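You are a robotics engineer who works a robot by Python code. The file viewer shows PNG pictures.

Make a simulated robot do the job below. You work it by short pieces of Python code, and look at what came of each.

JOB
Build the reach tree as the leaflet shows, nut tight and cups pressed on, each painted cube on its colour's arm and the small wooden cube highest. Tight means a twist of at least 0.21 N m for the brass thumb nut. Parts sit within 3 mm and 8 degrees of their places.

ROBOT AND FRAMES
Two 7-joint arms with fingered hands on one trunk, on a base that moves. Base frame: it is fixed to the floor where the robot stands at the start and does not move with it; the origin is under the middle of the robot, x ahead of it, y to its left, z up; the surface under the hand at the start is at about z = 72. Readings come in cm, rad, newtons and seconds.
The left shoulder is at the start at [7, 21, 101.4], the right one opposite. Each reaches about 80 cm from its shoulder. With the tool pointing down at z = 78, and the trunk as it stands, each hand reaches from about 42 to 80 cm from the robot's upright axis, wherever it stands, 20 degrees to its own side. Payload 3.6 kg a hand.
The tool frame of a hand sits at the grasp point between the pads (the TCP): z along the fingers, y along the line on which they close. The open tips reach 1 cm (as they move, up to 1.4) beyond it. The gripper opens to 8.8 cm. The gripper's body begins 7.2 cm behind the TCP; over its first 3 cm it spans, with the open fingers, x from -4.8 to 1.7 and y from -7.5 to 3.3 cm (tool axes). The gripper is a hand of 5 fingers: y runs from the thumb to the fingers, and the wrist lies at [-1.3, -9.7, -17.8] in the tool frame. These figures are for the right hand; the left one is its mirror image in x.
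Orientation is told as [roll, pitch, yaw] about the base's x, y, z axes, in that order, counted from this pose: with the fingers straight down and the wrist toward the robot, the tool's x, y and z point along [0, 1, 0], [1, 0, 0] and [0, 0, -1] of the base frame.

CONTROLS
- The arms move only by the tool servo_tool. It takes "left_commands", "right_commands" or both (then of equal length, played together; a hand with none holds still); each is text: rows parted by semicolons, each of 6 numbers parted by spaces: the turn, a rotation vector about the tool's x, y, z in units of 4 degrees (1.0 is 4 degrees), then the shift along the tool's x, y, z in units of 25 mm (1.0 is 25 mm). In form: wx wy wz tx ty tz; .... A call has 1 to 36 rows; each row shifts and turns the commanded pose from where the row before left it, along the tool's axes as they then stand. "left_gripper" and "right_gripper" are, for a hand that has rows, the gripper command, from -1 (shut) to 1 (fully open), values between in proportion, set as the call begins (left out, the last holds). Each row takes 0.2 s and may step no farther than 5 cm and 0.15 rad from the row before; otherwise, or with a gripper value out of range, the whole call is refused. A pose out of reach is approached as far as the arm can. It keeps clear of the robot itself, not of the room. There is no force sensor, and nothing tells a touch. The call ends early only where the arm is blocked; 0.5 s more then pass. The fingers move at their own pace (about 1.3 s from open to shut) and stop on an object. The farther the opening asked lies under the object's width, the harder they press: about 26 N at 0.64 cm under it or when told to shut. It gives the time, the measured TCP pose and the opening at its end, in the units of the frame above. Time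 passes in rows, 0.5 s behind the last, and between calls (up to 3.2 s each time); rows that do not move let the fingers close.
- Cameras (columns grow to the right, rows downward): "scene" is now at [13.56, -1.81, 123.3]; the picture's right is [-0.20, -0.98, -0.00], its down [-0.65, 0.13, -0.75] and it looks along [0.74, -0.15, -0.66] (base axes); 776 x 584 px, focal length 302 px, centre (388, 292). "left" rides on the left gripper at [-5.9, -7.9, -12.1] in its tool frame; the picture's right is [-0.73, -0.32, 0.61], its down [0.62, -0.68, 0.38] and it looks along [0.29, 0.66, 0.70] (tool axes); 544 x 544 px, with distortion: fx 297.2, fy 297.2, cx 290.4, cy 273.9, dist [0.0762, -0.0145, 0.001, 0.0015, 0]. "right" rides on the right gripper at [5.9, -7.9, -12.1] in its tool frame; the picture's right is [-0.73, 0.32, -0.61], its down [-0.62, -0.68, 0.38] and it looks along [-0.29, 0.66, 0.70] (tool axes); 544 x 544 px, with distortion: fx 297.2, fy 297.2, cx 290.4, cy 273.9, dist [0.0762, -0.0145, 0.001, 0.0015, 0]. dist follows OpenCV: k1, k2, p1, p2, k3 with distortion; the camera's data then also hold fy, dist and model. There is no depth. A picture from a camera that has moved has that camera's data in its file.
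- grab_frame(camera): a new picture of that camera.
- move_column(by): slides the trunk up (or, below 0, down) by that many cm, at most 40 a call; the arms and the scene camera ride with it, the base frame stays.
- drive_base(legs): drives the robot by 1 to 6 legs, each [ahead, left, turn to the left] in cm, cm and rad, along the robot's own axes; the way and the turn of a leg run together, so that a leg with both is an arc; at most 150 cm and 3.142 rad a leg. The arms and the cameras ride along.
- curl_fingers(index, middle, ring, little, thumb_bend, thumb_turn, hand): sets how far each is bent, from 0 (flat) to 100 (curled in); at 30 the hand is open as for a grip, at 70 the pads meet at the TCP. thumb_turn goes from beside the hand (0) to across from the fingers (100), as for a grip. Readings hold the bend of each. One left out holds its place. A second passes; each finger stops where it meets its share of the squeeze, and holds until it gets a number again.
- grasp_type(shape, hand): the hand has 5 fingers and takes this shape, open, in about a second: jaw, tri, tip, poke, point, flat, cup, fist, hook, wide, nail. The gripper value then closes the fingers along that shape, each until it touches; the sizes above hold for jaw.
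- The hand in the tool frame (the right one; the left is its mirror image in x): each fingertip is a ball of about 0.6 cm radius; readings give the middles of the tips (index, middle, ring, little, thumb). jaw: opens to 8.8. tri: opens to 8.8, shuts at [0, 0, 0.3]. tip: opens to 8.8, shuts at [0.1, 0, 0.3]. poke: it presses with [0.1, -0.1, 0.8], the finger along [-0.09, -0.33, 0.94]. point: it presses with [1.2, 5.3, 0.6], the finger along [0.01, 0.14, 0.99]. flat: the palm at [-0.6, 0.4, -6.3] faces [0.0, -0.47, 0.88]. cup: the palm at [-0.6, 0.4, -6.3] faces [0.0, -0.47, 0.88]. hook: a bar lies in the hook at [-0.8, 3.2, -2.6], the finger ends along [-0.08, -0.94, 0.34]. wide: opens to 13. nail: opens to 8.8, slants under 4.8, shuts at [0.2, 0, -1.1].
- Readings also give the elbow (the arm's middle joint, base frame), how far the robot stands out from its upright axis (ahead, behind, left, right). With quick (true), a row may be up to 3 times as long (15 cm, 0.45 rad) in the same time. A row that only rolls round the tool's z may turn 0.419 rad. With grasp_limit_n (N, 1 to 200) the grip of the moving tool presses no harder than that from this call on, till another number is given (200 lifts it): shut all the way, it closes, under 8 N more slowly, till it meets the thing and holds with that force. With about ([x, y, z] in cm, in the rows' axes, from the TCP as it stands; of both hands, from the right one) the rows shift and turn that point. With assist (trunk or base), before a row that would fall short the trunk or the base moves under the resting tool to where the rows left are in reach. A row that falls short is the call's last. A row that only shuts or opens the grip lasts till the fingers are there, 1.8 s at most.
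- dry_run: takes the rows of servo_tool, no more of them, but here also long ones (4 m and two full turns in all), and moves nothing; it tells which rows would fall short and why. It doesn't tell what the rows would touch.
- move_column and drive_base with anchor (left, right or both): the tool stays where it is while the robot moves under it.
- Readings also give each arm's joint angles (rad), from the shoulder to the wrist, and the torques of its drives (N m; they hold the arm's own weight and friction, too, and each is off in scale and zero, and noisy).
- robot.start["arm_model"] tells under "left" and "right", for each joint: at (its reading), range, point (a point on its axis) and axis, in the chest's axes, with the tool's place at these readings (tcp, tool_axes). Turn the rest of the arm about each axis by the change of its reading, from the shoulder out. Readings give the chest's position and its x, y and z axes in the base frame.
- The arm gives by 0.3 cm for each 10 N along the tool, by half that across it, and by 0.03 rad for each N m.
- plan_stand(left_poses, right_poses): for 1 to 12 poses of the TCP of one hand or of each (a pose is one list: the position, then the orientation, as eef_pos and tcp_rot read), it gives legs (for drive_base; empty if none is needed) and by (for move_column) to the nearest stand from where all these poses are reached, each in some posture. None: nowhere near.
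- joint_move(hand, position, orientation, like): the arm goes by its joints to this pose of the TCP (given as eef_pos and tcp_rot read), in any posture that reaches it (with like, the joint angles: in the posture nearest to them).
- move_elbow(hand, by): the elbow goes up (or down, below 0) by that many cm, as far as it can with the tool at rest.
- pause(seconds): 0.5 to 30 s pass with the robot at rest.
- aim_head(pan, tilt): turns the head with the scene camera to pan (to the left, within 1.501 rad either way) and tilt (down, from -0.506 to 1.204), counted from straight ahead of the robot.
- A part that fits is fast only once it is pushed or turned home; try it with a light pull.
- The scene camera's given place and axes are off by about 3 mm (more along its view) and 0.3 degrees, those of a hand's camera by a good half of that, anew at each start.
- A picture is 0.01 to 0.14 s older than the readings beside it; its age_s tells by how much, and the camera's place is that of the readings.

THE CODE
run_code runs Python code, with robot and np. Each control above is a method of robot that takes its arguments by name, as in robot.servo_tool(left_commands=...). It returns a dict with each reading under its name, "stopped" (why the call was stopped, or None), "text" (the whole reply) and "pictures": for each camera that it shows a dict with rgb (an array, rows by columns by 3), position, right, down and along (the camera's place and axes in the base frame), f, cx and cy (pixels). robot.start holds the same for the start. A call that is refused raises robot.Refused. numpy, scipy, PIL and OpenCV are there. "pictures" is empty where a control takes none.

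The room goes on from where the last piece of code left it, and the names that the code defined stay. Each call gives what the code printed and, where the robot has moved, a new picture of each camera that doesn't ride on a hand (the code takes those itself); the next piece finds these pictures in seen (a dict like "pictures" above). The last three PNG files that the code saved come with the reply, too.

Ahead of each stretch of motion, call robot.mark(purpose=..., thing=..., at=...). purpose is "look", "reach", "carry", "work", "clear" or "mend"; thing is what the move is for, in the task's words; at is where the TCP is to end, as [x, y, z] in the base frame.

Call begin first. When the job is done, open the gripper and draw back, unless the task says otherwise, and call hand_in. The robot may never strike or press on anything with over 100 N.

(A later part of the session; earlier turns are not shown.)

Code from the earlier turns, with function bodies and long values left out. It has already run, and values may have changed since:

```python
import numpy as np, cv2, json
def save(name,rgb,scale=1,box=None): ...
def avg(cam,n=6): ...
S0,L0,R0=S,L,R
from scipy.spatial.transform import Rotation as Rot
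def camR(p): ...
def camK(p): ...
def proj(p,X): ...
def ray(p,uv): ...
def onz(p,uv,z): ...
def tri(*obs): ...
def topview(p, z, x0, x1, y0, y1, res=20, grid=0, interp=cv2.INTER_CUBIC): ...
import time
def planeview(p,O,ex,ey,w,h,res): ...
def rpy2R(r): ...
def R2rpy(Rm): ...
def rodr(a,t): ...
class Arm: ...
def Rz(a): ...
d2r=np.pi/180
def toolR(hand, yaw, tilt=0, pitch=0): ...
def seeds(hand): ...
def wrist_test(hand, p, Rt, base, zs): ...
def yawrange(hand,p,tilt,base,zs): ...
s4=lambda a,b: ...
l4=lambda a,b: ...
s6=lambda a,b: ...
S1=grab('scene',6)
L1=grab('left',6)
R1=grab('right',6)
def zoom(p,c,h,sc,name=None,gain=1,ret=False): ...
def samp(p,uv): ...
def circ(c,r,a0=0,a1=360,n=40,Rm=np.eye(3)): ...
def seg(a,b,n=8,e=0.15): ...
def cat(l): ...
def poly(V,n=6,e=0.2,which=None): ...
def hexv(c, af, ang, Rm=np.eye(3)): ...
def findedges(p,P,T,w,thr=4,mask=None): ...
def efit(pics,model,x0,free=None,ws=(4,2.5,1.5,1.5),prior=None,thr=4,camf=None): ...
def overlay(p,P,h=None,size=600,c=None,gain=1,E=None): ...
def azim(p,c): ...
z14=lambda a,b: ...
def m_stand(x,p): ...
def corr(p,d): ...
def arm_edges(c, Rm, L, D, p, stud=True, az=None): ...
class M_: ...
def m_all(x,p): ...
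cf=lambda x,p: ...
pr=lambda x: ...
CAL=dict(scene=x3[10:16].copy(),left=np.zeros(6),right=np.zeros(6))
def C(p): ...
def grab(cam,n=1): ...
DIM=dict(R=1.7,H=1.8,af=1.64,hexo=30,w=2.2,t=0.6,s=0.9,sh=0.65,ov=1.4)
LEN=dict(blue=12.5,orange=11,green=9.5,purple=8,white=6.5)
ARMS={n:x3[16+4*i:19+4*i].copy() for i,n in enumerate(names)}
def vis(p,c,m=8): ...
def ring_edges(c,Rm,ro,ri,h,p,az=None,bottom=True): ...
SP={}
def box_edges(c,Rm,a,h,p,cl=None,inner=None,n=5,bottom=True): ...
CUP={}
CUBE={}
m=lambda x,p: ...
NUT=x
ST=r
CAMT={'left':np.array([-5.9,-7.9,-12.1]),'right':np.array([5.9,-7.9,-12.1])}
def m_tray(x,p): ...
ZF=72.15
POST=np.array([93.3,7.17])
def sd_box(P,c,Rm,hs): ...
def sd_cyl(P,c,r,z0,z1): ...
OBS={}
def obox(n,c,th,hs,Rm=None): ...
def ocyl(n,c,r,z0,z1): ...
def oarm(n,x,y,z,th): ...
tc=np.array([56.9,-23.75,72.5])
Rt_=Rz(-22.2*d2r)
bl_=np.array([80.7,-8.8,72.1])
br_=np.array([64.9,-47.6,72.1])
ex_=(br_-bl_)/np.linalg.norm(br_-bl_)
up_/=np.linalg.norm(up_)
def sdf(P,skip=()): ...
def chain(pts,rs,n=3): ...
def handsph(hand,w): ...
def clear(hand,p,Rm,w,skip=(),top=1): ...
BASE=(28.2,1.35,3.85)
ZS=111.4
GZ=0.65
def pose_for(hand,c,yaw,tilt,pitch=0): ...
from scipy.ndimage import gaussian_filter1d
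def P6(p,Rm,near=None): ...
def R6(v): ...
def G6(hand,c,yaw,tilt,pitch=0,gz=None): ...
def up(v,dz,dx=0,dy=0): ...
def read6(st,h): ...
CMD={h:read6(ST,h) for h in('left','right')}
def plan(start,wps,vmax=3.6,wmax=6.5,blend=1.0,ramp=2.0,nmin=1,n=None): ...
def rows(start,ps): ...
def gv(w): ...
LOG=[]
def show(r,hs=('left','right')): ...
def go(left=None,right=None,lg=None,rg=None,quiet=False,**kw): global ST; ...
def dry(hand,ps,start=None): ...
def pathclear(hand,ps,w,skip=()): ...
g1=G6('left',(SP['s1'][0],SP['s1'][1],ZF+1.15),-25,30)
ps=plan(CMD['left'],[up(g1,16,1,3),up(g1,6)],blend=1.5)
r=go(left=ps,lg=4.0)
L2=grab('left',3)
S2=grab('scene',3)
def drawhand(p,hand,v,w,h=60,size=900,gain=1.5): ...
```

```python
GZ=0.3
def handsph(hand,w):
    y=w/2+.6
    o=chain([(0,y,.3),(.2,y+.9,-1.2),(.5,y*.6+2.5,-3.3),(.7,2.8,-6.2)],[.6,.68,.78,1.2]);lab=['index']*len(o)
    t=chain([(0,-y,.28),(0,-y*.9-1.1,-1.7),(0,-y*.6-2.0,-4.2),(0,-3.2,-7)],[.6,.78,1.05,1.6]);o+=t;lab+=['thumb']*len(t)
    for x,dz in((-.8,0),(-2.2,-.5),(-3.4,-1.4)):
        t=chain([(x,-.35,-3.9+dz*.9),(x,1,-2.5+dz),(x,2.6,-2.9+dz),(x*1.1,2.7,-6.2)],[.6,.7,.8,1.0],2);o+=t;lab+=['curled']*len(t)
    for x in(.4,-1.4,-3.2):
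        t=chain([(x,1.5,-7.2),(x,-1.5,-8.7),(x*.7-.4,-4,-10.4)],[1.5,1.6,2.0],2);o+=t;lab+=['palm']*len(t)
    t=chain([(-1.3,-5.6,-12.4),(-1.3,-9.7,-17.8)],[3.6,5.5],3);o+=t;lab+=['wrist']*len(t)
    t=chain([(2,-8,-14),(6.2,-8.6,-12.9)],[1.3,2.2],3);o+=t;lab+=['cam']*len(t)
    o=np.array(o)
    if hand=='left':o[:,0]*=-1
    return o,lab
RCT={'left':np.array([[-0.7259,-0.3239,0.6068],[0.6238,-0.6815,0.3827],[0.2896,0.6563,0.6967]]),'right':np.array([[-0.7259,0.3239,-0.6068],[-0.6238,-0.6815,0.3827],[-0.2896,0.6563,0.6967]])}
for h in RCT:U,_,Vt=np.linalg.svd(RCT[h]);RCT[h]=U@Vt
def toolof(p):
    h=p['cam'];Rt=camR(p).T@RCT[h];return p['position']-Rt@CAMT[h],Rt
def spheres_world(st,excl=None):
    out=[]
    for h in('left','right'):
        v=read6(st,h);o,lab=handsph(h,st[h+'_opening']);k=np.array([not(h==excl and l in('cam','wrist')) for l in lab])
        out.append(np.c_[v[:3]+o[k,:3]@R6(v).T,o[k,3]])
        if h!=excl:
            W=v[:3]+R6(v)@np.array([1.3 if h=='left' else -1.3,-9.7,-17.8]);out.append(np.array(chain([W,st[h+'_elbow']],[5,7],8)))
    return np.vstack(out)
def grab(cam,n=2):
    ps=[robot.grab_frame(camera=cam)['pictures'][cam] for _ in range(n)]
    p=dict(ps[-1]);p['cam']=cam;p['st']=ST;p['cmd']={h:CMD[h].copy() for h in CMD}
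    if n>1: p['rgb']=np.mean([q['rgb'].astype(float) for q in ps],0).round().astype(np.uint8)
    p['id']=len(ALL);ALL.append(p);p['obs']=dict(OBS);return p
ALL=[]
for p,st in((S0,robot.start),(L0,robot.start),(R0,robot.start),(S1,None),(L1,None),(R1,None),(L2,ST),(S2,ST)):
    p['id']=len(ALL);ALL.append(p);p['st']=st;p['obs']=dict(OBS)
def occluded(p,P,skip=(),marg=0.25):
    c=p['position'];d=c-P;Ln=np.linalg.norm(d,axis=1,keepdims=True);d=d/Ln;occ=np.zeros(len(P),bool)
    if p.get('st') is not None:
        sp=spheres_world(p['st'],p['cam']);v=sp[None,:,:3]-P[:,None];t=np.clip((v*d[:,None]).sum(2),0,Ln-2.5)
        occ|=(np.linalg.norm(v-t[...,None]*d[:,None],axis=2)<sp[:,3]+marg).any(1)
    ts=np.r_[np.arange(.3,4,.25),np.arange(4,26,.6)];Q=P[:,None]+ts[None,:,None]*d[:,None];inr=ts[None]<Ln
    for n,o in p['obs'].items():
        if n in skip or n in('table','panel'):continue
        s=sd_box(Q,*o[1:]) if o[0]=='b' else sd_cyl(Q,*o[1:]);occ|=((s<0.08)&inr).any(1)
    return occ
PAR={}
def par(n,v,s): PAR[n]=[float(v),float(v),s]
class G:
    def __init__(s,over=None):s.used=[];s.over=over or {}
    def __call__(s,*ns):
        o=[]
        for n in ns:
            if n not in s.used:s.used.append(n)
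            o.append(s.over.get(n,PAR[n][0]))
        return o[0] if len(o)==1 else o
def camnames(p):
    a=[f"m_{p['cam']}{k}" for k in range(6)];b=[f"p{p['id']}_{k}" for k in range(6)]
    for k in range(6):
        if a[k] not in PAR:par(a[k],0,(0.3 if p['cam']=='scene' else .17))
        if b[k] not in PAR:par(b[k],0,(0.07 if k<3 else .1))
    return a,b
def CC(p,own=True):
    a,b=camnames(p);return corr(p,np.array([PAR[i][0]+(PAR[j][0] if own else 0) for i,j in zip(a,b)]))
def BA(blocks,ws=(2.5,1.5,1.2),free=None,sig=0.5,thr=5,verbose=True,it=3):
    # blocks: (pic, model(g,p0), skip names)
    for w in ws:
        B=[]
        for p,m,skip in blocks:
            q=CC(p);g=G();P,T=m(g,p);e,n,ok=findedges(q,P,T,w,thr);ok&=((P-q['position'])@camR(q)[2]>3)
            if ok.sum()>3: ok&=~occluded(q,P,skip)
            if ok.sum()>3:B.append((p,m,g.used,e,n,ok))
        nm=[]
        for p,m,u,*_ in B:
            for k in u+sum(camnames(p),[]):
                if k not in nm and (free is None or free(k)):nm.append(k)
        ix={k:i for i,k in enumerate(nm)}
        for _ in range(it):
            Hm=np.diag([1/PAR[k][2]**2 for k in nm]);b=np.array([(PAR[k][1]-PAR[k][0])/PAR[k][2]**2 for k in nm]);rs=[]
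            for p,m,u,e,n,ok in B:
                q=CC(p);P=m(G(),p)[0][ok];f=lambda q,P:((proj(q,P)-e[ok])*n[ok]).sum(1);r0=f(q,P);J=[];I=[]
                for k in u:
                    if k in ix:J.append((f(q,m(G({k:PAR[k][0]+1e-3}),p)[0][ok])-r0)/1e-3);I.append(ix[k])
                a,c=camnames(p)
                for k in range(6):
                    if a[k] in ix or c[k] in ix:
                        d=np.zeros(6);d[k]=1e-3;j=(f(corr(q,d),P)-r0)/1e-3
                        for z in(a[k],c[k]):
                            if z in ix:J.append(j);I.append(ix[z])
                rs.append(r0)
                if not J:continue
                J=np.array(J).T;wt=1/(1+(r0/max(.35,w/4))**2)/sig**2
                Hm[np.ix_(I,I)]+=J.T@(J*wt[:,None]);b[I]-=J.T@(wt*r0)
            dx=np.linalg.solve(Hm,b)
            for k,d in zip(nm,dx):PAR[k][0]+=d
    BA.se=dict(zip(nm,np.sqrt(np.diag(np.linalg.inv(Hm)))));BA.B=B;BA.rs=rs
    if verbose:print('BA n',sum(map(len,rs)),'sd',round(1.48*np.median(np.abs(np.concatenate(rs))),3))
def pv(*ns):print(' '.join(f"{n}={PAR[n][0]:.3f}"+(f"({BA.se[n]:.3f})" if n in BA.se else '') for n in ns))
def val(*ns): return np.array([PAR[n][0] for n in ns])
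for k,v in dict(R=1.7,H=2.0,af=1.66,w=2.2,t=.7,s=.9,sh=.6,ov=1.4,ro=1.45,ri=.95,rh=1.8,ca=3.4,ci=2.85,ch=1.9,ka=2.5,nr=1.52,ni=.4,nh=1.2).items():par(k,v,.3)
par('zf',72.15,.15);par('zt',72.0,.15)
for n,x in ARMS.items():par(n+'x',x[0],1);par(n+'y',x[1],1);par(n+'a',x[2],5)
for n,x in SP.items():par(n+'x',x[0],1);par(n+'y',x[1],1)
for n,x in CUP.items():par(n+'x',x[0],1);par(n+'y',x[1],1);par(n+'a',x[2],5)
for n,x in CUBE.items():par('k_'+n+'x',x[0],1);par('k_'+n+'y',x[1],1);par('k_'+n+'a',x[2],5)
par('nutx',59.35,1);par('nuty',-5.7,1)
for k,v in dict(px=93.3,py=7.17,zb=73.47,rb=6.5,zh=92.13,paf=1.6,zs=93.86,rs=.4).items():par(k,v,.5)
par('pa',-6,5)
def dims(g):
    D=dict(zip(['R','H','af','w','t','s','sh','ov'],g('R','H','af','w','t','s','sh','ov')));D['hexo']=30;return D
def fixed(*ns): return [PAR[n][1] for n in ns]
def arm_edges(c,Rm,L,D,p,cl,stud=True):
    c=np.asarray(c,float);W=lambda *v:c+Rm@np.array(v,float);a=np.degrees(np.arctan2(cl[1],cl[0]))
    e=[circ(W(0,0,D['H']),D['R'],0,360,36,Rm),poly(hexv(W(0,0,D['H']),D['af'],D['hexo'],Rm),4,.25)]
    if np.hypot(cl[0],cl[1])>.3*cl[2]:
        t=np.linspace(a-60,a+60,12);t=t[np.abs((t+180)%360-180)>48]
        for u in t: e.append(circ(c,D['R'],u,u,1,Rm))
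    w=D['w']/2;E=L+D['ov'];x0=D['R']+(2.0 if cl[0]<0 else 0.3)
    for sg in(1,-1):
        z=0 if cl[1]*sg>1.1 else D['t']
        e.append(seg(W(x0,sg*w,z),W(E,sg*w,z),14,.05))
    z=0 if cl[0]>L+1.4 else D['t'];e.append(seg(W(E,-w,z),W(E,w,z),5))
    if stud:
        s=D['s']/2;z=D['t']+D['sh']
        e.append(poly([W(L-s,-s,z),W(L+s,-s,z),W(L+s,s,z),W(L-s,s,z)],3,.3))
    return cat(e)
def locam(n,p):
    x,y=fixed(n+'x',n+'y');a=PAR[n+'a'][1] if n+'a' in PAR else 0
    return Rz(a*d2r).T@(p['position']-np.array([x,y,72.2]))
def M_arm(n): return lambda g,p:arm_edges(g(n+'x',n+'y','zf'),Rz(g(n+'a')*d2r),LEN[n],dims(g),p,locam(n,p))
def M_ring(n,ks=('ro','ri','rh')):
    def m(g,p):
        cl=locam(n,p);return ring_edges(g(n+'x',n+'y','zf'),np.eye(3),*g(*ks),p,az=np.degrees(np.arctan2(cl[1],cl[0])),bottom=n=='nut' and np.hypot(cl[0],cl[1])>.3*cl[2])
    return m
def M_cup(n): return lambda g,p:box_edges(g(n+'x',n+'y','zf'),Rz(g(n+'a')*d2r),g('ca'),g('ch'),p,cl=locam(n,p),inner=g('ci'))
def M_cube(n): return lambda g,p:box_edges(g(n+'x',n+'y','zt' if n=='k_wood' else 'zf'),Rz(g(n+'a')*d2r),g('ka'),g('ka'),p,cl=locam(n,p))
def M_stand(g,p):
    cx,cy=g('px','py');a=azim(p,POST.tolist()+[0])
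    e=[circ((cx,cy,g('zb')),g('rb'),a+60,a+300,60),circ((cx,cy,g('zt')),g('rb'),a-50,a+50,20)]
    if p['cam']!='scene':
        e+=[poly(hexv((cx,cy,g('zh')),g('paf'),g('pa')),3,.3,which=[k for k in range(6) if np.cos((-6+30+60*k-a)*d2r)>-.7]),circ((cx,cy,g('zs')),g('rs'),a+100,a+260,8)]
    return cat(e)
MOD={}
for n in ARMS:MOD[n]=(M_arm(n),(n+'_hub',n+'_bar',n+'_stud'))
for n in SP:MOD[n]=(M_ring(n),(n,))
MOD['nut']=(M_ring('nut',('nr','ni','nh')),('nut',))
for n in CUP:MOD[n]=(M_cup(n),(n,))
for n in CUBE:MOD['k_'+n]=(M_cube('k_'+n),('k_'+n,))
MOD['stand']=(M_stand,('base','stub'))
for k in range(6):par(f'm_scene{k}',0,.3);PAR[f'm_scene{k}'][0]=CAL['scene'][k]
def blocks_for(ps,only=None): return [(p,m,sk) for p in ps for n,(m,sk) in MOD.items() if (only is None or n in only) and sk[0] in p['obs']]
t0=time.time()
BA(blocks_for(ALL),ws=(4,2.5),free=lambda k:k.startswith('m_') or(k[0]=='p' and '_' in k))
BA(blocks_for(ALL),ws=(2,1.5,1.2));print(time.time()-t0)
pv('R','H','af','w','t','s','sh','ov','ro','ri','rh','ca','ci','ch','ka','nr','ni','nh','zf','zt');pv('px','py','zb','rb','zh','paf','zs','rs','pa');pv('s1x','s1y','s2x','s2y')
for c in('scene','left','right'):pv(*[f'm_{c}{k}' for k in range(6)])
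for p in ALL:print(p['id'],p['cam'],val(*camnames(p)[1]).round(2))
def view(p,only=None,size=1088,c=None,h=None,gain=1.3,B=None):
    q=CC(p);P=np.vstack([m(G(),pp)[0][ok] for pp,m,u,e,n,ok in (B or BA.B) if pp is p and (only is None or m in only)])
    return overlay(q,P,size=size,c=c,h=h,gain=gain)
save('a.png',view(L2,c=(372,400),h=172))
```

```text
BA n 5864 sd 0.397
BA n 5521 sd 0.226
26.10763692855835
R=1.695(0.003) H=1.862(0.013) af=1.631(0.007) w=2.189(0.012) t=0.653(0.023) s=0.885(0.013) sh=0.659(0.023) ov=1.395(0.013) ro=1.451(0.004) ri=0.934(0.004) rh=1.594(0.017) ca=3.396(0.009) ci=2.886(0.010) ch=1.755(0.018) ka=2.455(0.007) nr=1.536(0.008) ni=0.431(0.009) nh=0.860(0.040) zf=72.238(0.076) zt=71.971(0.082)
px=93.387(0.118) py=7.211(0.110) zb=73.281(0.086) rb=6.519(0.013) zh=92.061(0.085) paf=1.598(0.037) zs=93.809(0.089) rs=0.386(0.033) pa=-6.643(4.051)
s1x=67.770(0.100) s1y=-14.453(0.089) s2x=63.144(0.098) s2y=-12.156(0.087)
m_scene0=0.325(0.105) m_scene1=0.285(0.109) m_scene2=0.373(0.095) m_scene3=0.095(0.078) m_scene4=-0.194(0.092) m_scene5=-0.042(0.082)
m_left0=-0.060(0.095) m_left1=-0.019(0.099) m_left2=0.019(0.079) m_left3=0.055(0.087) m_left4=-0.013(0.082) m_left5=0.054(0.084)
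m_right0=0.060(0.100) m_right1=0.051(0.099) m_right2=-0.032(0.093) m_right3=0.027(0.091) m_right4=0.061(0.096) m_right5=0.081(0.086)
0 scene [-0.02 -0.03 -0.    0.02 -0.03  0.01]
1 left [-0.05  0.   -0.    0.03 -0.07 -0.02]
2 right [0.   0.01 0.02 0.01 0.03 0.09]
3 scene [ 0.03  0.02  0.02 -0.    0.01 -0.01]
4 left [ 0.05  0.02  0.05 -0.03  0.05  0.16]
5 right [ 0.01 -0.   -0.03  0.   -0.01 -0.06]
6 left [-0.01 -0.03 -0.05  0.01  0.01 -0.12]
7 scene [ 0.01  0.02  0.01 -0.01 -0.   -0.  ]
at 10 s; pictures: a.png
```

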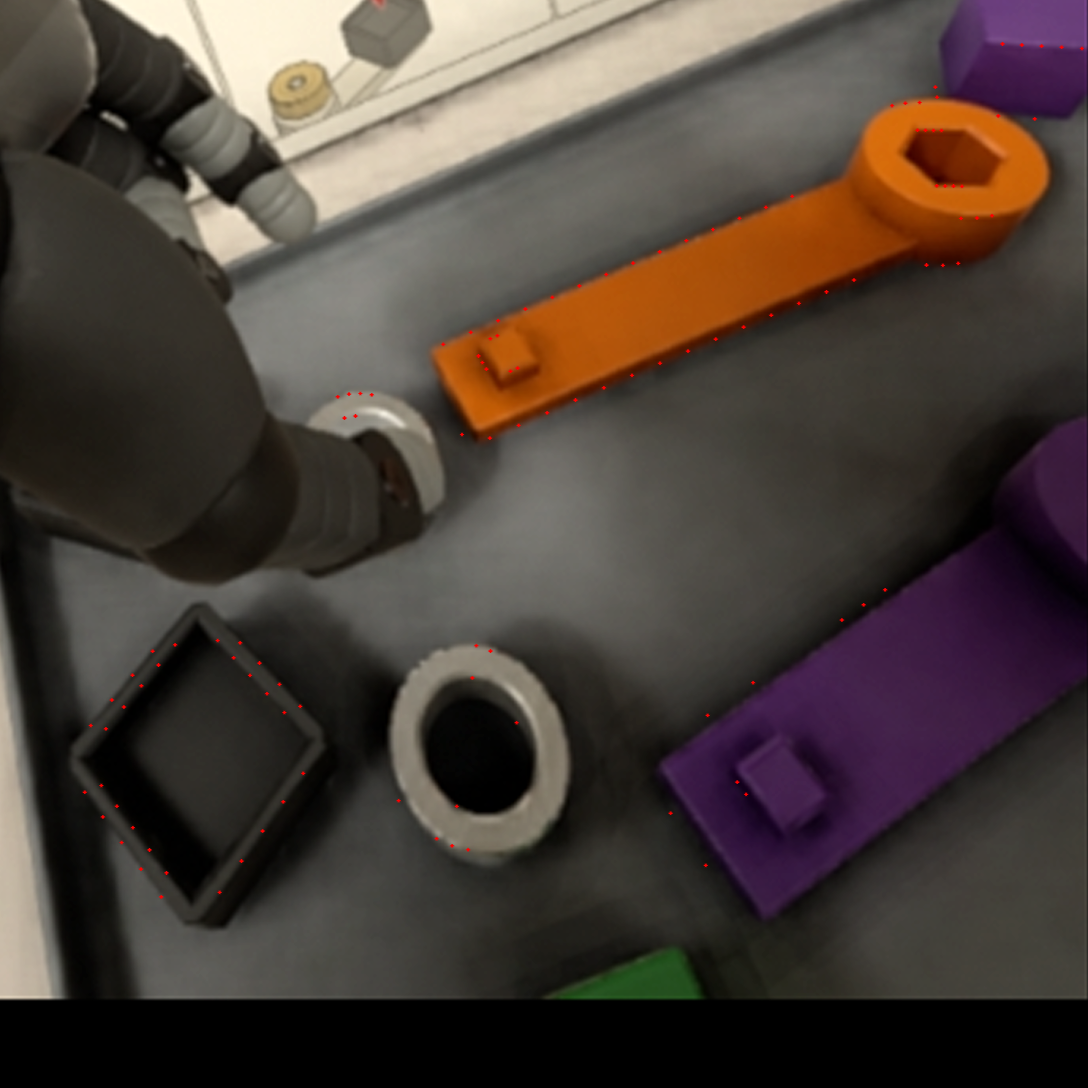

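```python
def score(q,P,T,cap=40):
    uv=proj(q,P);d=proj(q,P+0.01*T)-uv;d/=np.linalg.norm(d,axis=1,keepdims=True)+1e-12;n=np.stack([-d[:,1],d[:,0]],1)
    H,W=q['rgb'].shape[:2];ok=(uv[:,0]>2)&(uv[:,0]<W-3)&(uv[:,1]>2)&(uv[:,1]<H-3)
    g=np.linalg.norm(samp(q,uv+n)-samp(q,uv-n),axis=1)
    return (np.sqrt(np.minimum(g,cap*3))*ok).sum()
def coarse(p,blocks,rng=0.6,step=0.05):
    q=CC(p);l=[]
    for pp,m,sk in blocks:
        if pp is not p:continue
        P,T=m(G(),p);ok=~occluded(q,P,sk)&((P-q['position'])@camR(q)[2]>3);l.append((P[ok],T[ok]))
    P,T=cat(l);s=np.arange(-rng,rng+1e-6,step)
    sc=np.array([[score(corr(q,[a,b,0,0,0,0]),P,T) for b in s] for a in s]);i,j=np.unravel_index(sc.argmax(),sc.shape)
    b=camnames(p)[1];PAR[b[0]][0]+=s[i];PAR[b[1]][0]+=s[j];return round(s[i],2),round(s[j],2)
def report():
    pv('R','H','af','w','t','s','sh','ov','ro','ri','rh','ca','ci','ch','ka','nr','ni','nh','zf','zt');pv('px','py','zb','rb','zh','paf','zs','rs','pa')
    for c in('scene','left','right'):pv(*[f'm_{c}{k}' for k in range(6)])
print(coarse(L2,blocks_for([L2])))
BA(blocks_for(ALL),ws=(3,2,1.5,1.2));report();pv('s1x','s1y','s2x','s2y')
for p in ALL:print(p['id'],p['cam'],val(*camnames(p)[1]).round(2))
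save('a.png',view(L2,c=(372,400),h=172))
print('tool from cam',P6(*toolof(L2)).round(2),'corrected',P6(*toolof(corr(L2,val(*camnames(L2)[1])))).round(2),'cmd',CMD['left'].round(2))
```

```text
(np.float64(-0.25), np.float64(0.0))
BA n 5783 sd 0.232
R=1.695(0.003) H=1.888(0.012) af=1.634(0.007) w=2.163(0.010) t=0.698(0.020) s=0.878(0.011) sh=0.629(0.021) ov=1.390(0.013) ro=1.453(0.003) ri=0.943(0.004) rh=1.635(0.016) ca=3.272(0.012) ci=3.153(0.011) ch=1.716(0.017) ka=2.454(0.007) nr=1.513(0.007) ni=0.446(0.008) nh=1.316(0.042) zf=72.296(0.075) zt=72.014(0.082)
px=93.327(0.117) py=7.241(0.109) zb=73.343(0.085) rb=6.510(0.013) zh=92.079(0.083) paf=1.612(0.038) zs=93.853(0.091) rs=0.390(0.034) pa=-6.899(4.014)
m_scene0=0.305(0.104) m_scene1=0.297(0.108) m_scene2=0.202(0.093) m_scene3=0.087(0.077) m_scene4=-0.208(0.092) m_scene5=-0.038(0.082)
m_left0=-0.151(0.094) m_left1=0.044(0.098) m_left2=0.043(0.079) m_left3=0.033(0.083) m_left4=-0.087(0.078) m_left5=0.121(0.083)
m_right0=0.086(0.100) m_right1=0.081(0.099) m_right2=-0.174(0.092) m_right3=0.035(0.090) m_right4=0.072(0.095) m_right5=0.068(0.085)
s1x=67.655(0.099) s1y=-14.439(0.088) s2x=63.012(0.097) s2y=-12.134(0.086)
0 scene [-0.02 -0.02 -0.    0.03 -0.04  0.02]
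1 left [-0.01 -0.03 -0.01  0.05 -0.04 -0.  ]
2 right [0.   0.01 0.   0.01 0.03 0.09]
3 scene [ 0.03  0.02  0.01 -0.01  0.01 -0.02]
4 left [0.07 0.01 0.03 0.   0.06 0.12]
5 right [ 0.01 -0.   -0.03  0.   -0.01 -0.07]
6 left [-0.08  0.03 -0.02 -0.05 -0.05 -0.07]
7 scene [ 0.01  0.02  0.   -0.01  0.   -0.  ]
tool from cam [ 67.55 -14.33  79.73 -30.02   0.22 -25.01] corrected [ 67.59 -14.27  79.74 -30.02   0.18 -25.11] cmd [ 68.04 -14.09  79.86 -30.     0.   -25.  ]
at 10 s; pictures: a.png
```

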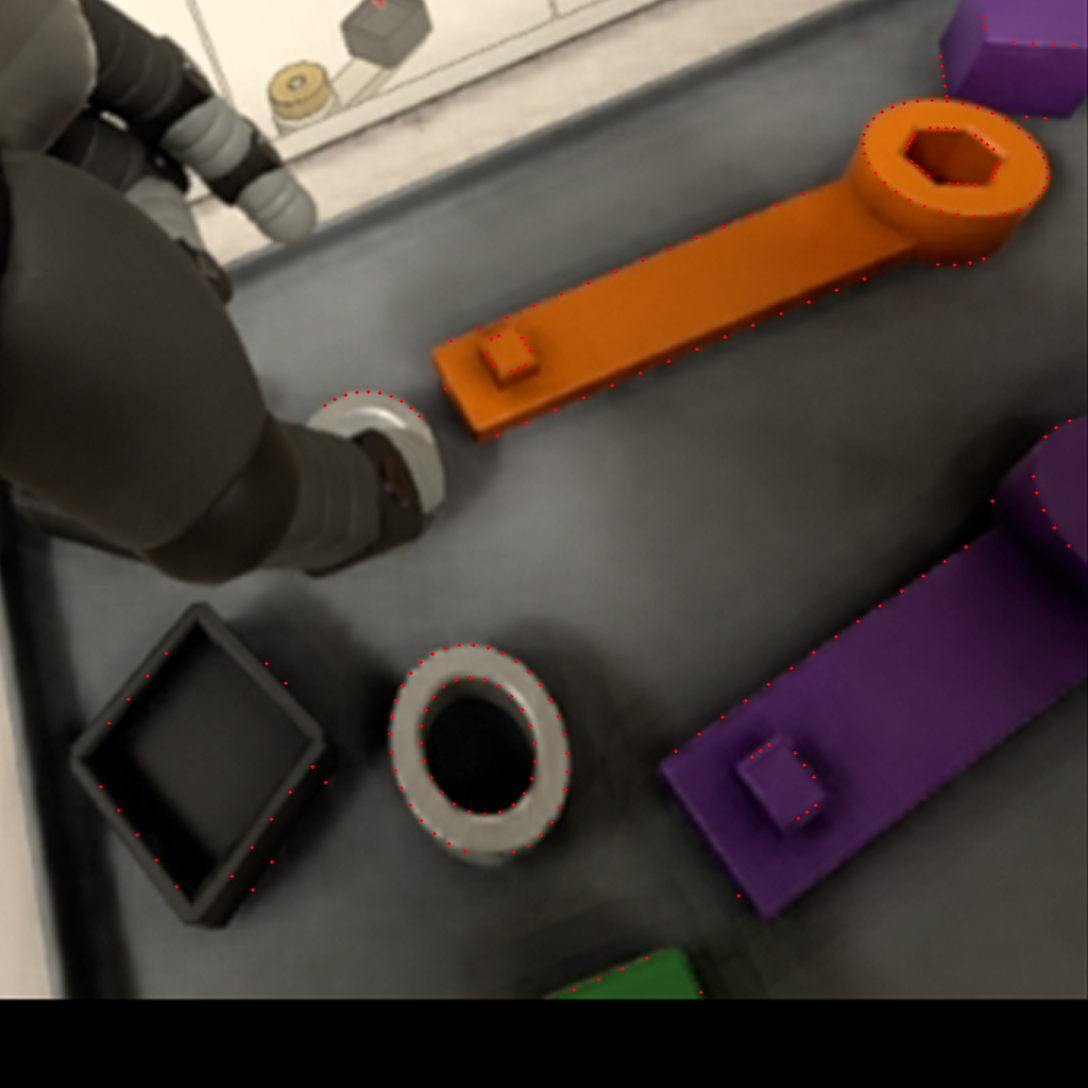

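```python
par('ca',3.4,.01);par('ci',2.88,.01)
def anchor(h,p=None,w=1.0,rot=0.7):
    v=read6(ST,h);v[5]+=360*np.round((CMD[h][5]-v[5])/360)
    if p is not None:
        u=P6(*toolof(corr(p,val(*camnames(p)[1]))),near=CMD[h][5]);v=0.3*v+0.7*u
    d=v-CMD[h];CMD[h]=CMD[h]+d*np.r_[[w]*3,[rot]*3];print('anchor',h,d.round(2))
anchor('left',L2)
g1=G6('left',(*val('s1x','s1y'),73.3),-25,30)
r=go(left=plan(CMD['left'],[g1],vmax=1.8))
La=grab('left');save('a.png',zoom(La,(330,370),130,4,gain=1.5)[0])
```

```text
anchor left [-0.42 -0.14 -0.08 -0.04  0.18 -0.12]
TEXT ["left joints allow a turn about the tool's z of: [2.094, -2.094]"]
left at [ 67.86 -14.11  73.63 -30.08   0.17 -25.15] err [ 0.14  0.19  0.07 -0.08  0.17 -0.15] open 3.95 
   q [1.189, 0.141, -1.911, 1.67, 0.426, -0.653, 1.785] elbow [61.24, 26.41, 99.24]
stopped None t 11.3 chest [28.12, 1.34, 111.36]
at 11 s; pictures: scene, a.png
```

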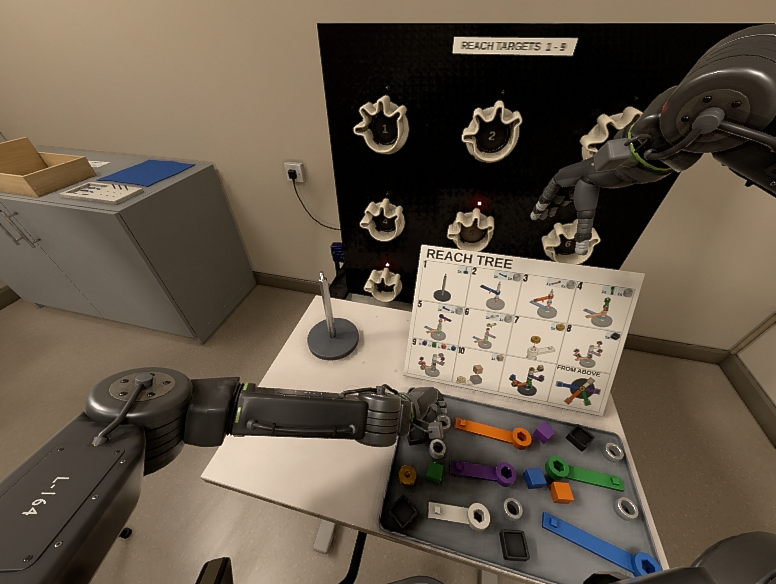

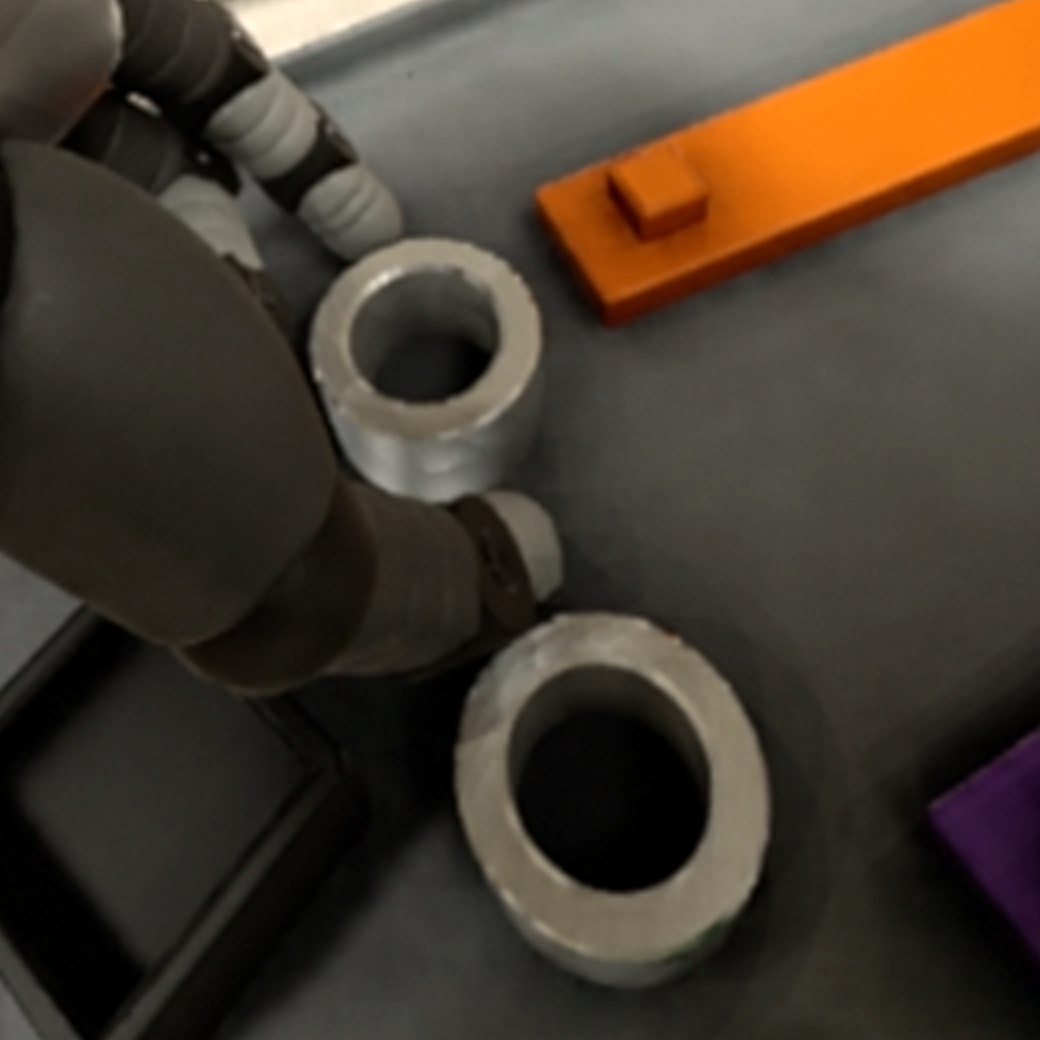

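```python
def tool_true(p): return toolof(corr(p,val(*camnames(p)[1])))
def intool(p,X): t,Rt=tool_true(p);return (np.asarray(X)-t)@Rt
print(coarse(La,blocks_for([La]),.4))
BA(blocks_for(ALL),ws=(2,1.5,1.2));report()
print('own',val(*camnames(La)[1]).round(2),'tool',P6(*tool_true(La)).round(2),'cmd',CMD['left'].round(2))
t,Rt=tool_true(La);c=np.r_[val('s1x','s1y'),val('zf')[0]+val('rh')[0]];print('ring top - pinch centre, yaw frame',Rz(-25*d2r).T@(c-t-Rt@[0,0,.3]))
im=view(La,c=(330,370),h=130);q=CC(La);_,M=zoom(q,(330,370),130,1088/260)
for f in (ST['left_fingertips'][0],ST['left_fingertips'][4]):
    X=t+Rt@f;cv2.circle(im,tuple((M@np.r_[proj(q,X),1]).round().astype(int)),int(.6*297/((X-q['position'])@camR(q)[2])*M[0,0]),(0,255,255),1)
save('a.png',im)
```

```text
(np.float64(0.1), np.float64(0.15))
BA n 5959 sd 0.229
R=1.693(0.003) H=1.902(0.011) af=1.633(0.007) w=2.147(0.009) t=0.718(0.017) s=0.903(0.008) sh=0.603(0.018) ov=1.378(0.012) ro=1.456(0.003) ri=0.950(0.003) rh=1.668(0.015) ca=3.386(0.007) ci=2.891(0.007) ch=1.721(0.017) ka=2.457(0.006) nr=1.499(0.006) ni=0.439(0.008) nh=1.474(0.030) zf=72.319(0.073) zt=72.062(0.080)
px=93.266(0.113) py=7.226(0.105) zb=73.398(0.084) rb=6.498(0.013) zh=92.096(0.082) paf=1.605(0.038) zs=93.859(0.089) rs=0.391(0.033) pa=-7.082(4.023)
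m_scene0=0.285(0.099) m_scene1=0.319(0.107) m_scene2=0.238(0.089) m_scene3=0.069(0.076) m_scene4=-0.221(0.091) m_scene5=-0.013(0.080)
m_left0=-0.095(0.089) m_left1=0.079(0.093) m_left2=0.039(0.073) m_left3=0.053(0.078) m_left4=-0.060(0.073) m_left5=0.134(0.078)
m_right0=0.064(0.098) m_right1=0.058(0.097) m_right2=-0.164(0.089) m_right3=0.027(0.090) m_right4=0.070(0.095) m_right5=0.093(0.084)
own [ 0.05  0.1   0.05  0.   -0.09 -0.04] tool [ 67.71 -14.16  73.66 -30.06   0.24 -25.1 ] cmd [ 67.72 -14.3   73.56 -30.     0.   -25.  ]
ring top - pinch centre, yaw frame [ 0.04838001 -0.12752922  0.5872985 ]
at 11 s; pictures: a.png
```

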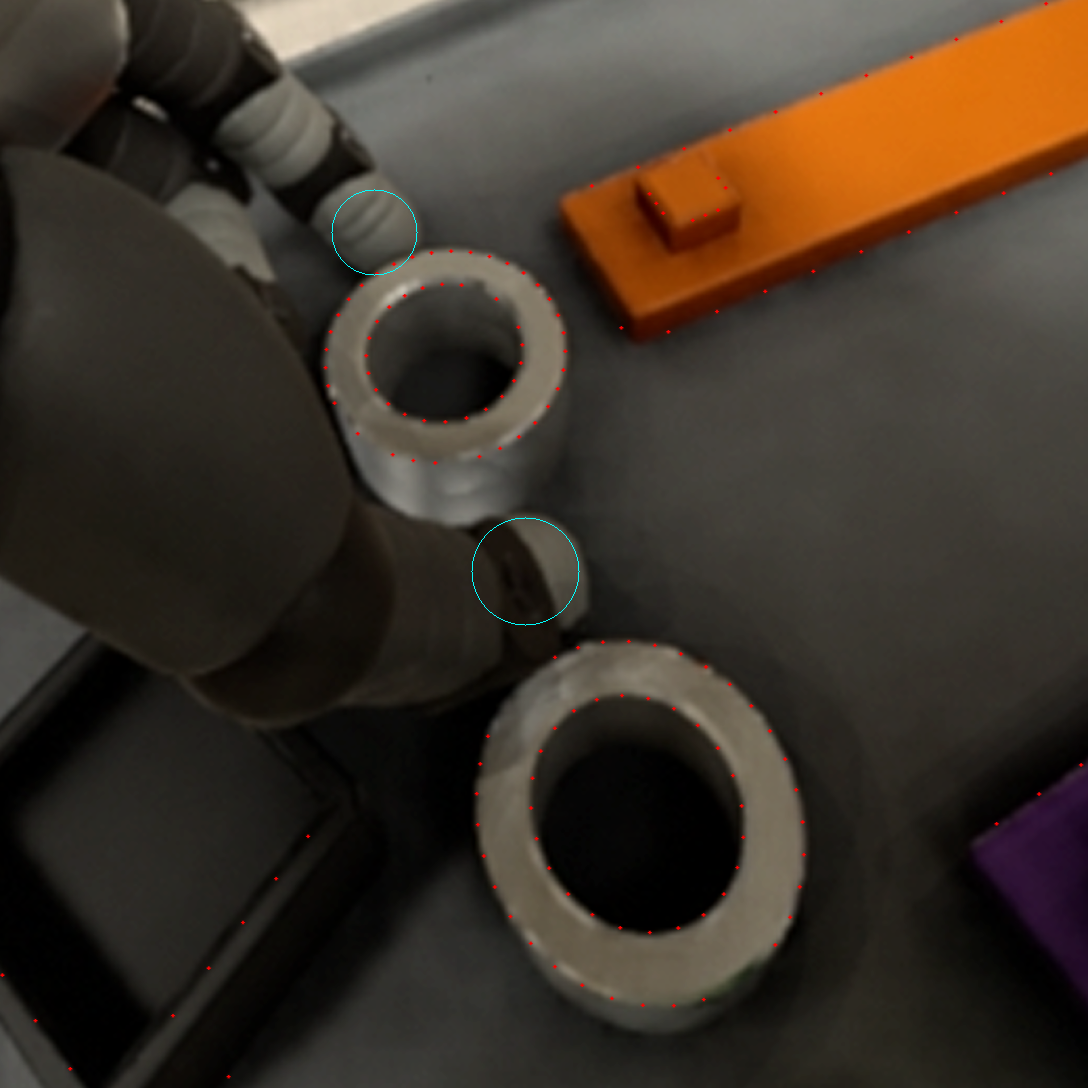

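```python
CMD['left'][:3]+=0.5*(tool_true(La)[0]-CMD['left'][:3])
r=go(left=[CMD['left']],lg=0,grasp_limit_n=12);print(r['left_fingertips'],r['left_bend'])
del OBS['s1']
robot.mark(purpose='carry',thing='first spacer',at=[93.3,7.2,75])
r=go(left=plan(CMD['left'],[up(CMD['left'],4)],vmax=2))
Lb=grab('left');save('a.png',zoom(Lb,(320,350),100,5,gain=1.5)[0]);print(r['left_fingertips'],r['left_bend'])
```

```text
TEXT ["left joints allow a turn about the tool's z of: [2.094, -2.094]"]
left at [ 67.87 -14.14  73.63 -30.08   0.17 -25.15] err [ 0.15  0.09  0.02 -0.08  0.17 -0.15] open 2.65 
   q [1.189, 0.14, -1.911, 1.67, 0.426, -0.653, 1.785] elbow [61.24, 26.41, 99.24]
stopped None t 13.0 chest [28.12, 1.34, 111.36]
[[-0.12, 1.8, 0.31], [0.73, -0.37, -4.46], [2.06, -0.59, -5.08], [3.02, -0.76, -5.61], [-0.1, -1.79, 0.26]] [59.0, 97.0, 98.0, 99.0, 59.0, 100.0]
TEXT ["left joints allow a turn about the tool's z of: [2.269, -2.094]"]
left at [ 67.93 -14.13  77.72 -30.08   0.17 -24.98] err [ 0.21  0.1   0.11 -0.08  0.17  0.02] open 2.64 
   q [1.283, 0.157, -1.888, 1.763, 0.511, -0.707, 1.785] elbow [62.52, 26.67, 101.67]
stopped None t 14.3 chest [28.13, 1.33, 111.37]
[[-0.12, 1.8, 0.31], [0.73, -0.18, -5.0], [2.11, -0.49, -5.52], [3.06, -0.51, -5.81], [-0.1, -1.79, 0.26]] [59.0, 100.0, 100.0, 100.0, 59.0, 100.0]
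at 14 s; pictures: scene, a.png
```

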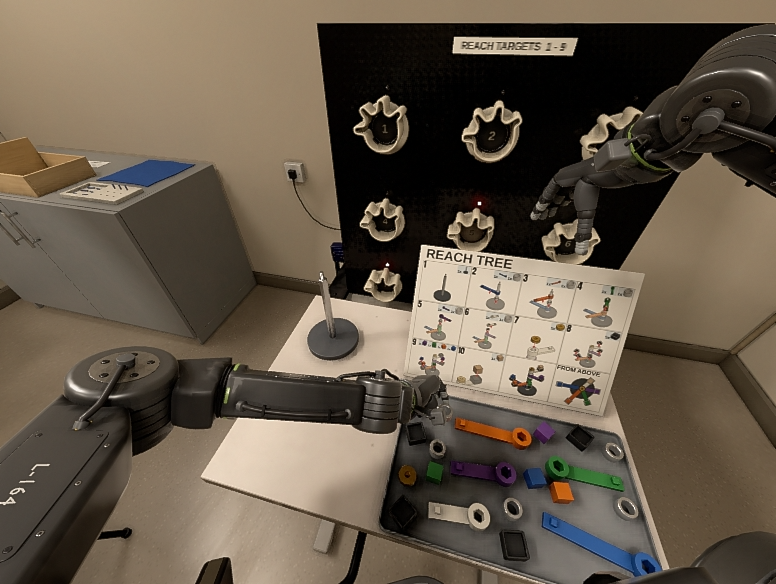

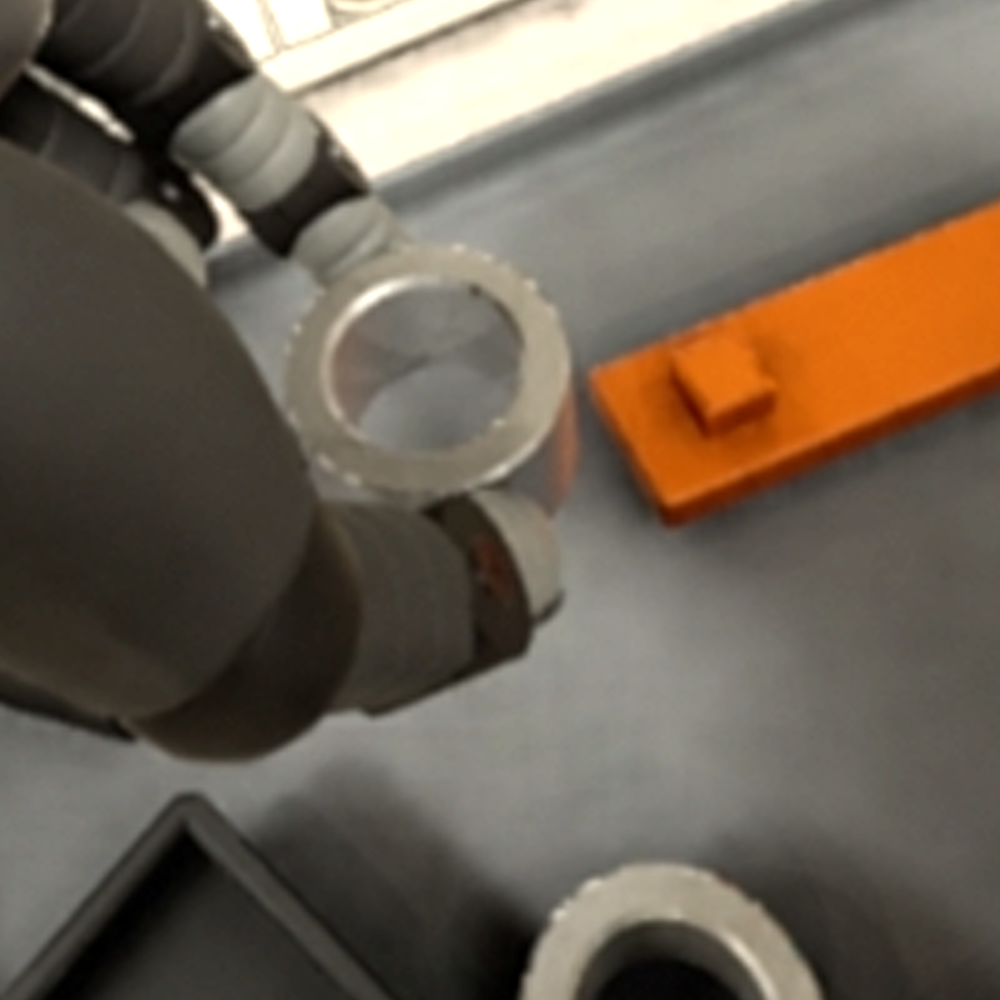

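```python
def tcam(p):
    # the picture with its camera placed in the tool frame (mount-corrected)
    h=p['cam'];q=dict(p);q['position']=CAMT[h].copy();q['right'],q['down'],q['along']=RCT[h]
    if 'sm' not in p:samp(p,np.zeros((1,2)))
    q['sm']=p['sm'];return corr(q,val(*camnames(p)[0]))
def handmask(p,P,w,marg=0.12):
    q=tcam(p);o,lab=handsph(p['cam'],w);k=np.array([l not in('cam','wrist') for l in lab]);sp=o[k]
    d=q['position']-P;Ln=np.linalg.norm(d,axis=1,keepdims=True);d=d/Ln
    v=sp[None,:,:3]-P[:,None];t=np.clip((v*d[:,None]).sum(2),0.5,Ln-2.5)
    return (np.linalg.norm(v-t[...,None]*d[:,None],axis=2)<sp[:,3]+marg).any(1)
def cyl_sil(c,Rm,r,z0,z1,cam,sides=(1,-1),n=6):
    cl=Rm.T@(cam-c);a=np.arctan2(cl[1],cl[0]);b=np.arccos(min(r/np.hypot(cl[0],cl[1]),1));o=[]
    for s in sides:
        u=np.array([np.cos(a+s*b),np.sin(a+s*b),0])*r;o.append(seg(c+Rm@(u+[0,0,z0]),c+Rm@(u+[0,0,z1]),n,.1))
    return cat(o)
def held_R(hand,x,tilt=30,rel=0):
    # part axes in the tool frame: level frame of the grip, turned by x (deg, about that frame's axes)
    return toolR(hand,0,tilt).T@Rot.from_rotvec(np.radians(x)).as_matrix()@Rz(rel*d2r)
def fit_ring(p,x0=None,tilt=30,ws=(3,2,1.5,1.2),extra=True,show=None,prior=None,ro=1.455,ri=.95,h=1.8):
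    hand=p['cam'];q=tcam(p);Lv=toolR(hand,0,tilt).T;w=p['st'][hand+'_opening']
    def full(x):
        Rm=held_R(hand,np.r_[x[3:5],0],tilt);top=np.array([0,0,GZ])+Lv@x[:3];c=top-Rm[:,2]*h
        cl=Rm.T@(q['position']-c);a=np.degrees(np.arctan2(cl[1],cl[0]))
        e=[circ(top,ro,0,360,60,Rm),circ(top,ri,0,360,40,Rm)]
        if extra:e+=[cyl_sil(c,Rm,ro,.1,h-.1,q['position']),circ(c,ri,a+140,a+220,10,Rm)]
        return cat(e)
    x=np.array([0,0,.6,0,0.] if x0 is None else x0,float)
    if x0 is None:
        k=~handmask(p,full(x)[0],w);s=np.arange(-.4,.41,.05);best=max(((score(q,*[u[k] for u in full(x+[a,b,0,0,0])]),a,b) for a in s for b in s));x[:2]+=best[1:]
    for ww in ws:
        k=~handmask(p,full(x)[0],w);m=lambda x,pp:tuple(u[k] for u in full(x))
        x,i=efit([q],m,x,ws=(ww,),prior=prior)
    if show:save(show,overlay(q,m(x,q)[0],size=900,gain=1.4,E=efit.E[0]))
    return x,i
print(fit_ring(La,extra=True,show='b.png'))
print(fit_ring(Lb,extra=False))
xb,i=fit_ring(Lb,show='a.png');print(xb,i)
```

```text
(array([ 0.00156665, -0.11872637,  0.66853957,  0.33348712, -0.23735946]), {'n': 104, 'sd': np.float64(0.16), 'se': array([0.01 , 0.002, 0.017, 0.192, 0.223])})
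(array([ 0.10539069, -0.08673318,  0.57355259, -1.71003926, -0.64822512]), {'n': 85, 'sd': np.float64(0.37), 'se': array([0.042, 0.008, 0.071, 1.051, 0.966])})
[ 0.16096995 -0.08962341  0.47568166 -1.92055075 -2.96614069] {'n': 103, 'sd': np.float64(0.37), 'se': array([0.025, 0.007, 0.042, 0.528, 0.322])}
at 14 s; pictures: b.png, a.png
```

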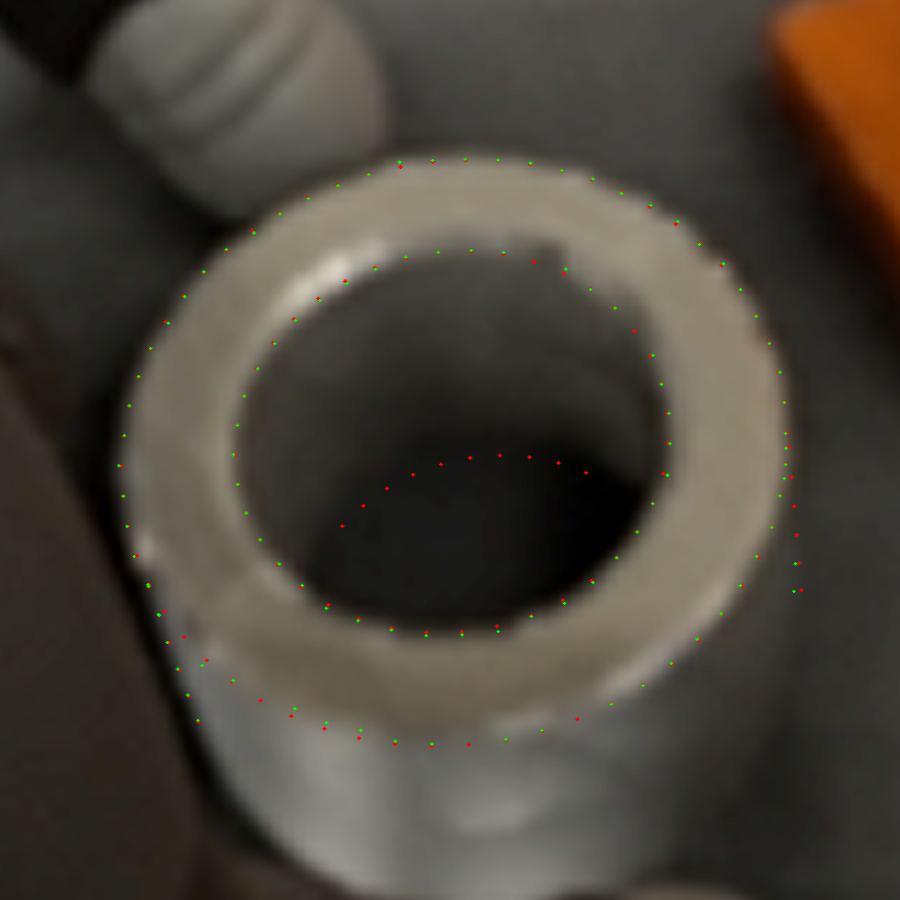

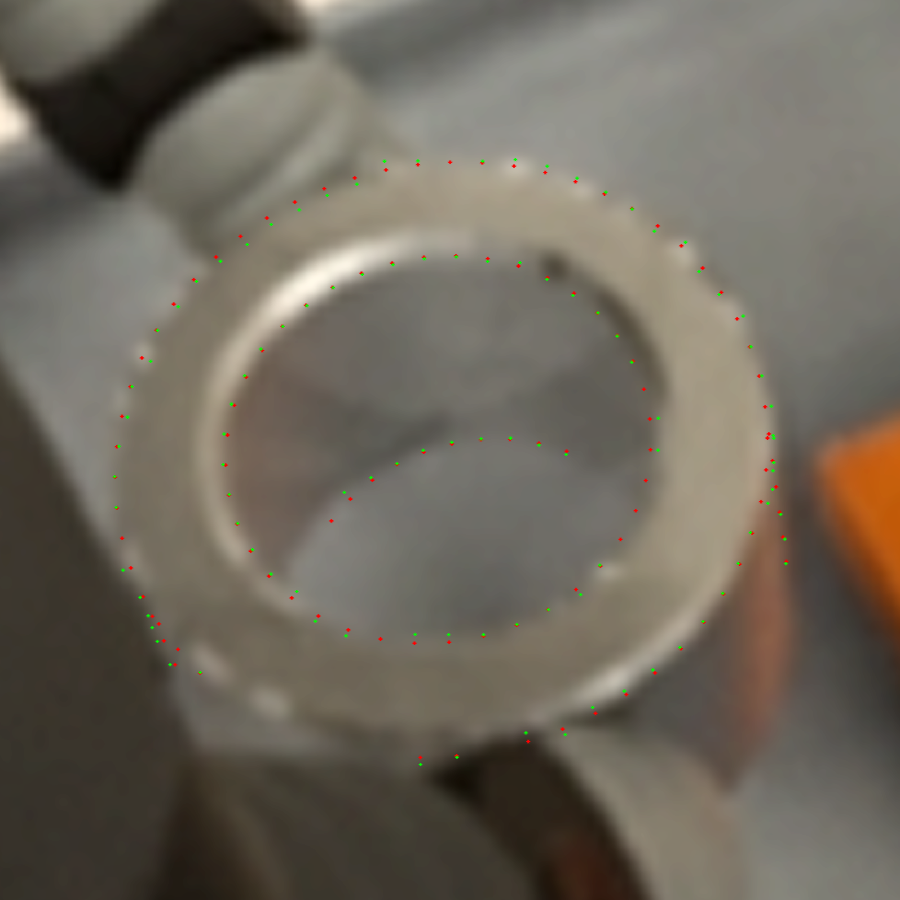

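```python
POST=val('px','py')
def pose_held(hand,top,yaw,off,tiltfix=(0,0),tilt=30):
    # TCP pose that puts the held part's top centre at 'top'; off: that centre from the pinch, in the grip's level frame
    Rm=Rz(yaw*d2r)@Rot.from_rotvec(-np.radians(np.r_[tiltfix,0])).as_matrix()@toolR(hand,0,tilt)
    tt=np.array([0,0,GZ])+toolR(hand,0,tilt).T@np.asarray(off,float)
    return P6(np.asarray(top,float)-Rm@tt,Rm,yaw)
off=np.array([0.08,-0.09,0.62]);YAW=25
pA=pose_held('left',np.r_[POST,94.6+1.7],YAW,off,(-1,-0.5))
w1=np.r_[75,-6,91,CMD['left'][3:5],-5];w2=up(pA,2.2,-3,-2.2)
ps=plan(CMD['left'],[w1,w2,pA],blend=1.0,ramp=2.5)
print(len(ps),pathclear('left',ps[:-3],2.7),pathclear('left',ps,2.7))
down=[up(pA,-z) for z in np.arange(2,21.3,1.2)]
print(pathclear('left',down,2.7,skip=('base',)),[clear('left',v[:3],R6(v),2.7,top=3) for v in down[5:6]])
print(dry('left',ps+down))
for v in ps:print(v.round(1))
```

```text
15 (3.46, 'stub', 'index', 11) (1.56, 'stub', 'index', 13)
(0.35, 'post', 'index', 2) [[(0.35, 'post', 'index'), (1.89, 'stub', 'palm'), (13.57, 'base', 'index')]]
every row is in reach
[ 68.  -13.9  78.1 -30.    0.  -24.2]
[ 68.8 -13.   79.7 -30.    0.  -21.9]
[ 70.2 -11.5  82.1 -30.    0.  -18.3]
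[ 71.6  -9.9  84.7 -30.    0.  -14.4]
[ 73.   -8.3  87.2 -30.    0.  -10.5]
[ 74.7  -6.6  89.5 -30.    0.   -6.4]
[ 76.6  -4.9  91.4 -29.9   0.1  -2. ]
[ 79.   -3.1  92.8 -29.7   0.1   2.8]
[ 81.4  -1.2  94.  -29.6   0.2   7.8]
[ 83.9   0.6  95.2 -29.4   0.3  12.7]
[ 86.4   2.5  96.3 -29.2   0.4  17.5]
[ 88.9   4.3  96.9 -29.1   0.4  21.5]
[ 91.2   6.   96.7 -29.    0.5  23.9]
[ 92.6   7.1  96.1 -29.    0.5  24.8]
[ 93.1   7.4  95.9 -29.    0.5  25. ]
at 14 s; pictures: scene
```

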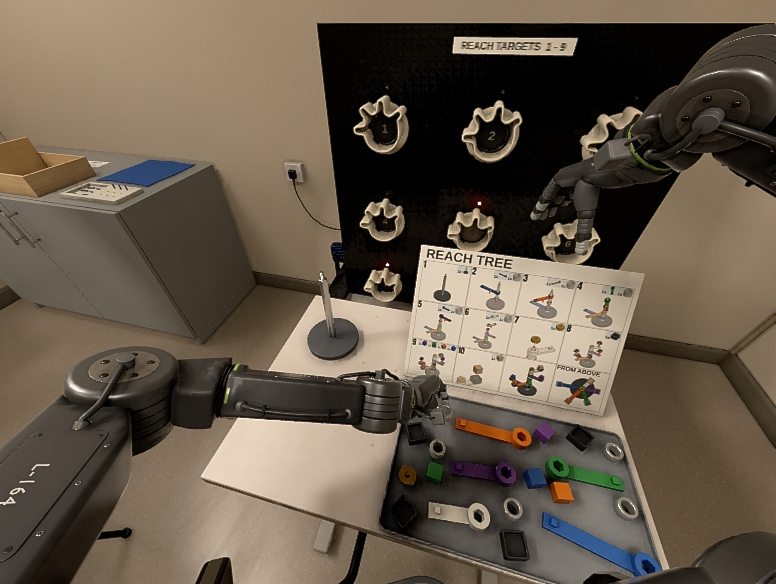

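```python
ps=plan(CMD['left'],[w1,up(pA,3.0,-2.5,-1.8),pA],blend=0.8,ramp=2.5)
r=go(left=ps)
Lc=grab('left',3);Sc=grab('scene',3);save('a.png',Lc['rgb'],2);save('b.png',zoom(Lc,(320,360),70,7,gain=1.3)[0]);zoom(Sc,(325,275),40,10,'c.png',gain=1.5)
```

```text
TEXT ["left joints allow a turn about the tool's z of: [0.873, -1.222]"]
left at [ 93.25   7.35  95.96 -29.05   0.4   24.81] err [ 0.16 -0.06  0.02 -0.05 -0.1  -0.2 ] open 2.62 
   q [1.625, 0.426, -1.663, 1.482, 0.953, -1.025, 1.808] elbow [61.73, 34.95, 112.71]
stopped None t 17.8 chest [28.1, 1.37, 111.5]
at 18 s; pictures: scene, a.png, b.png, c.png
```

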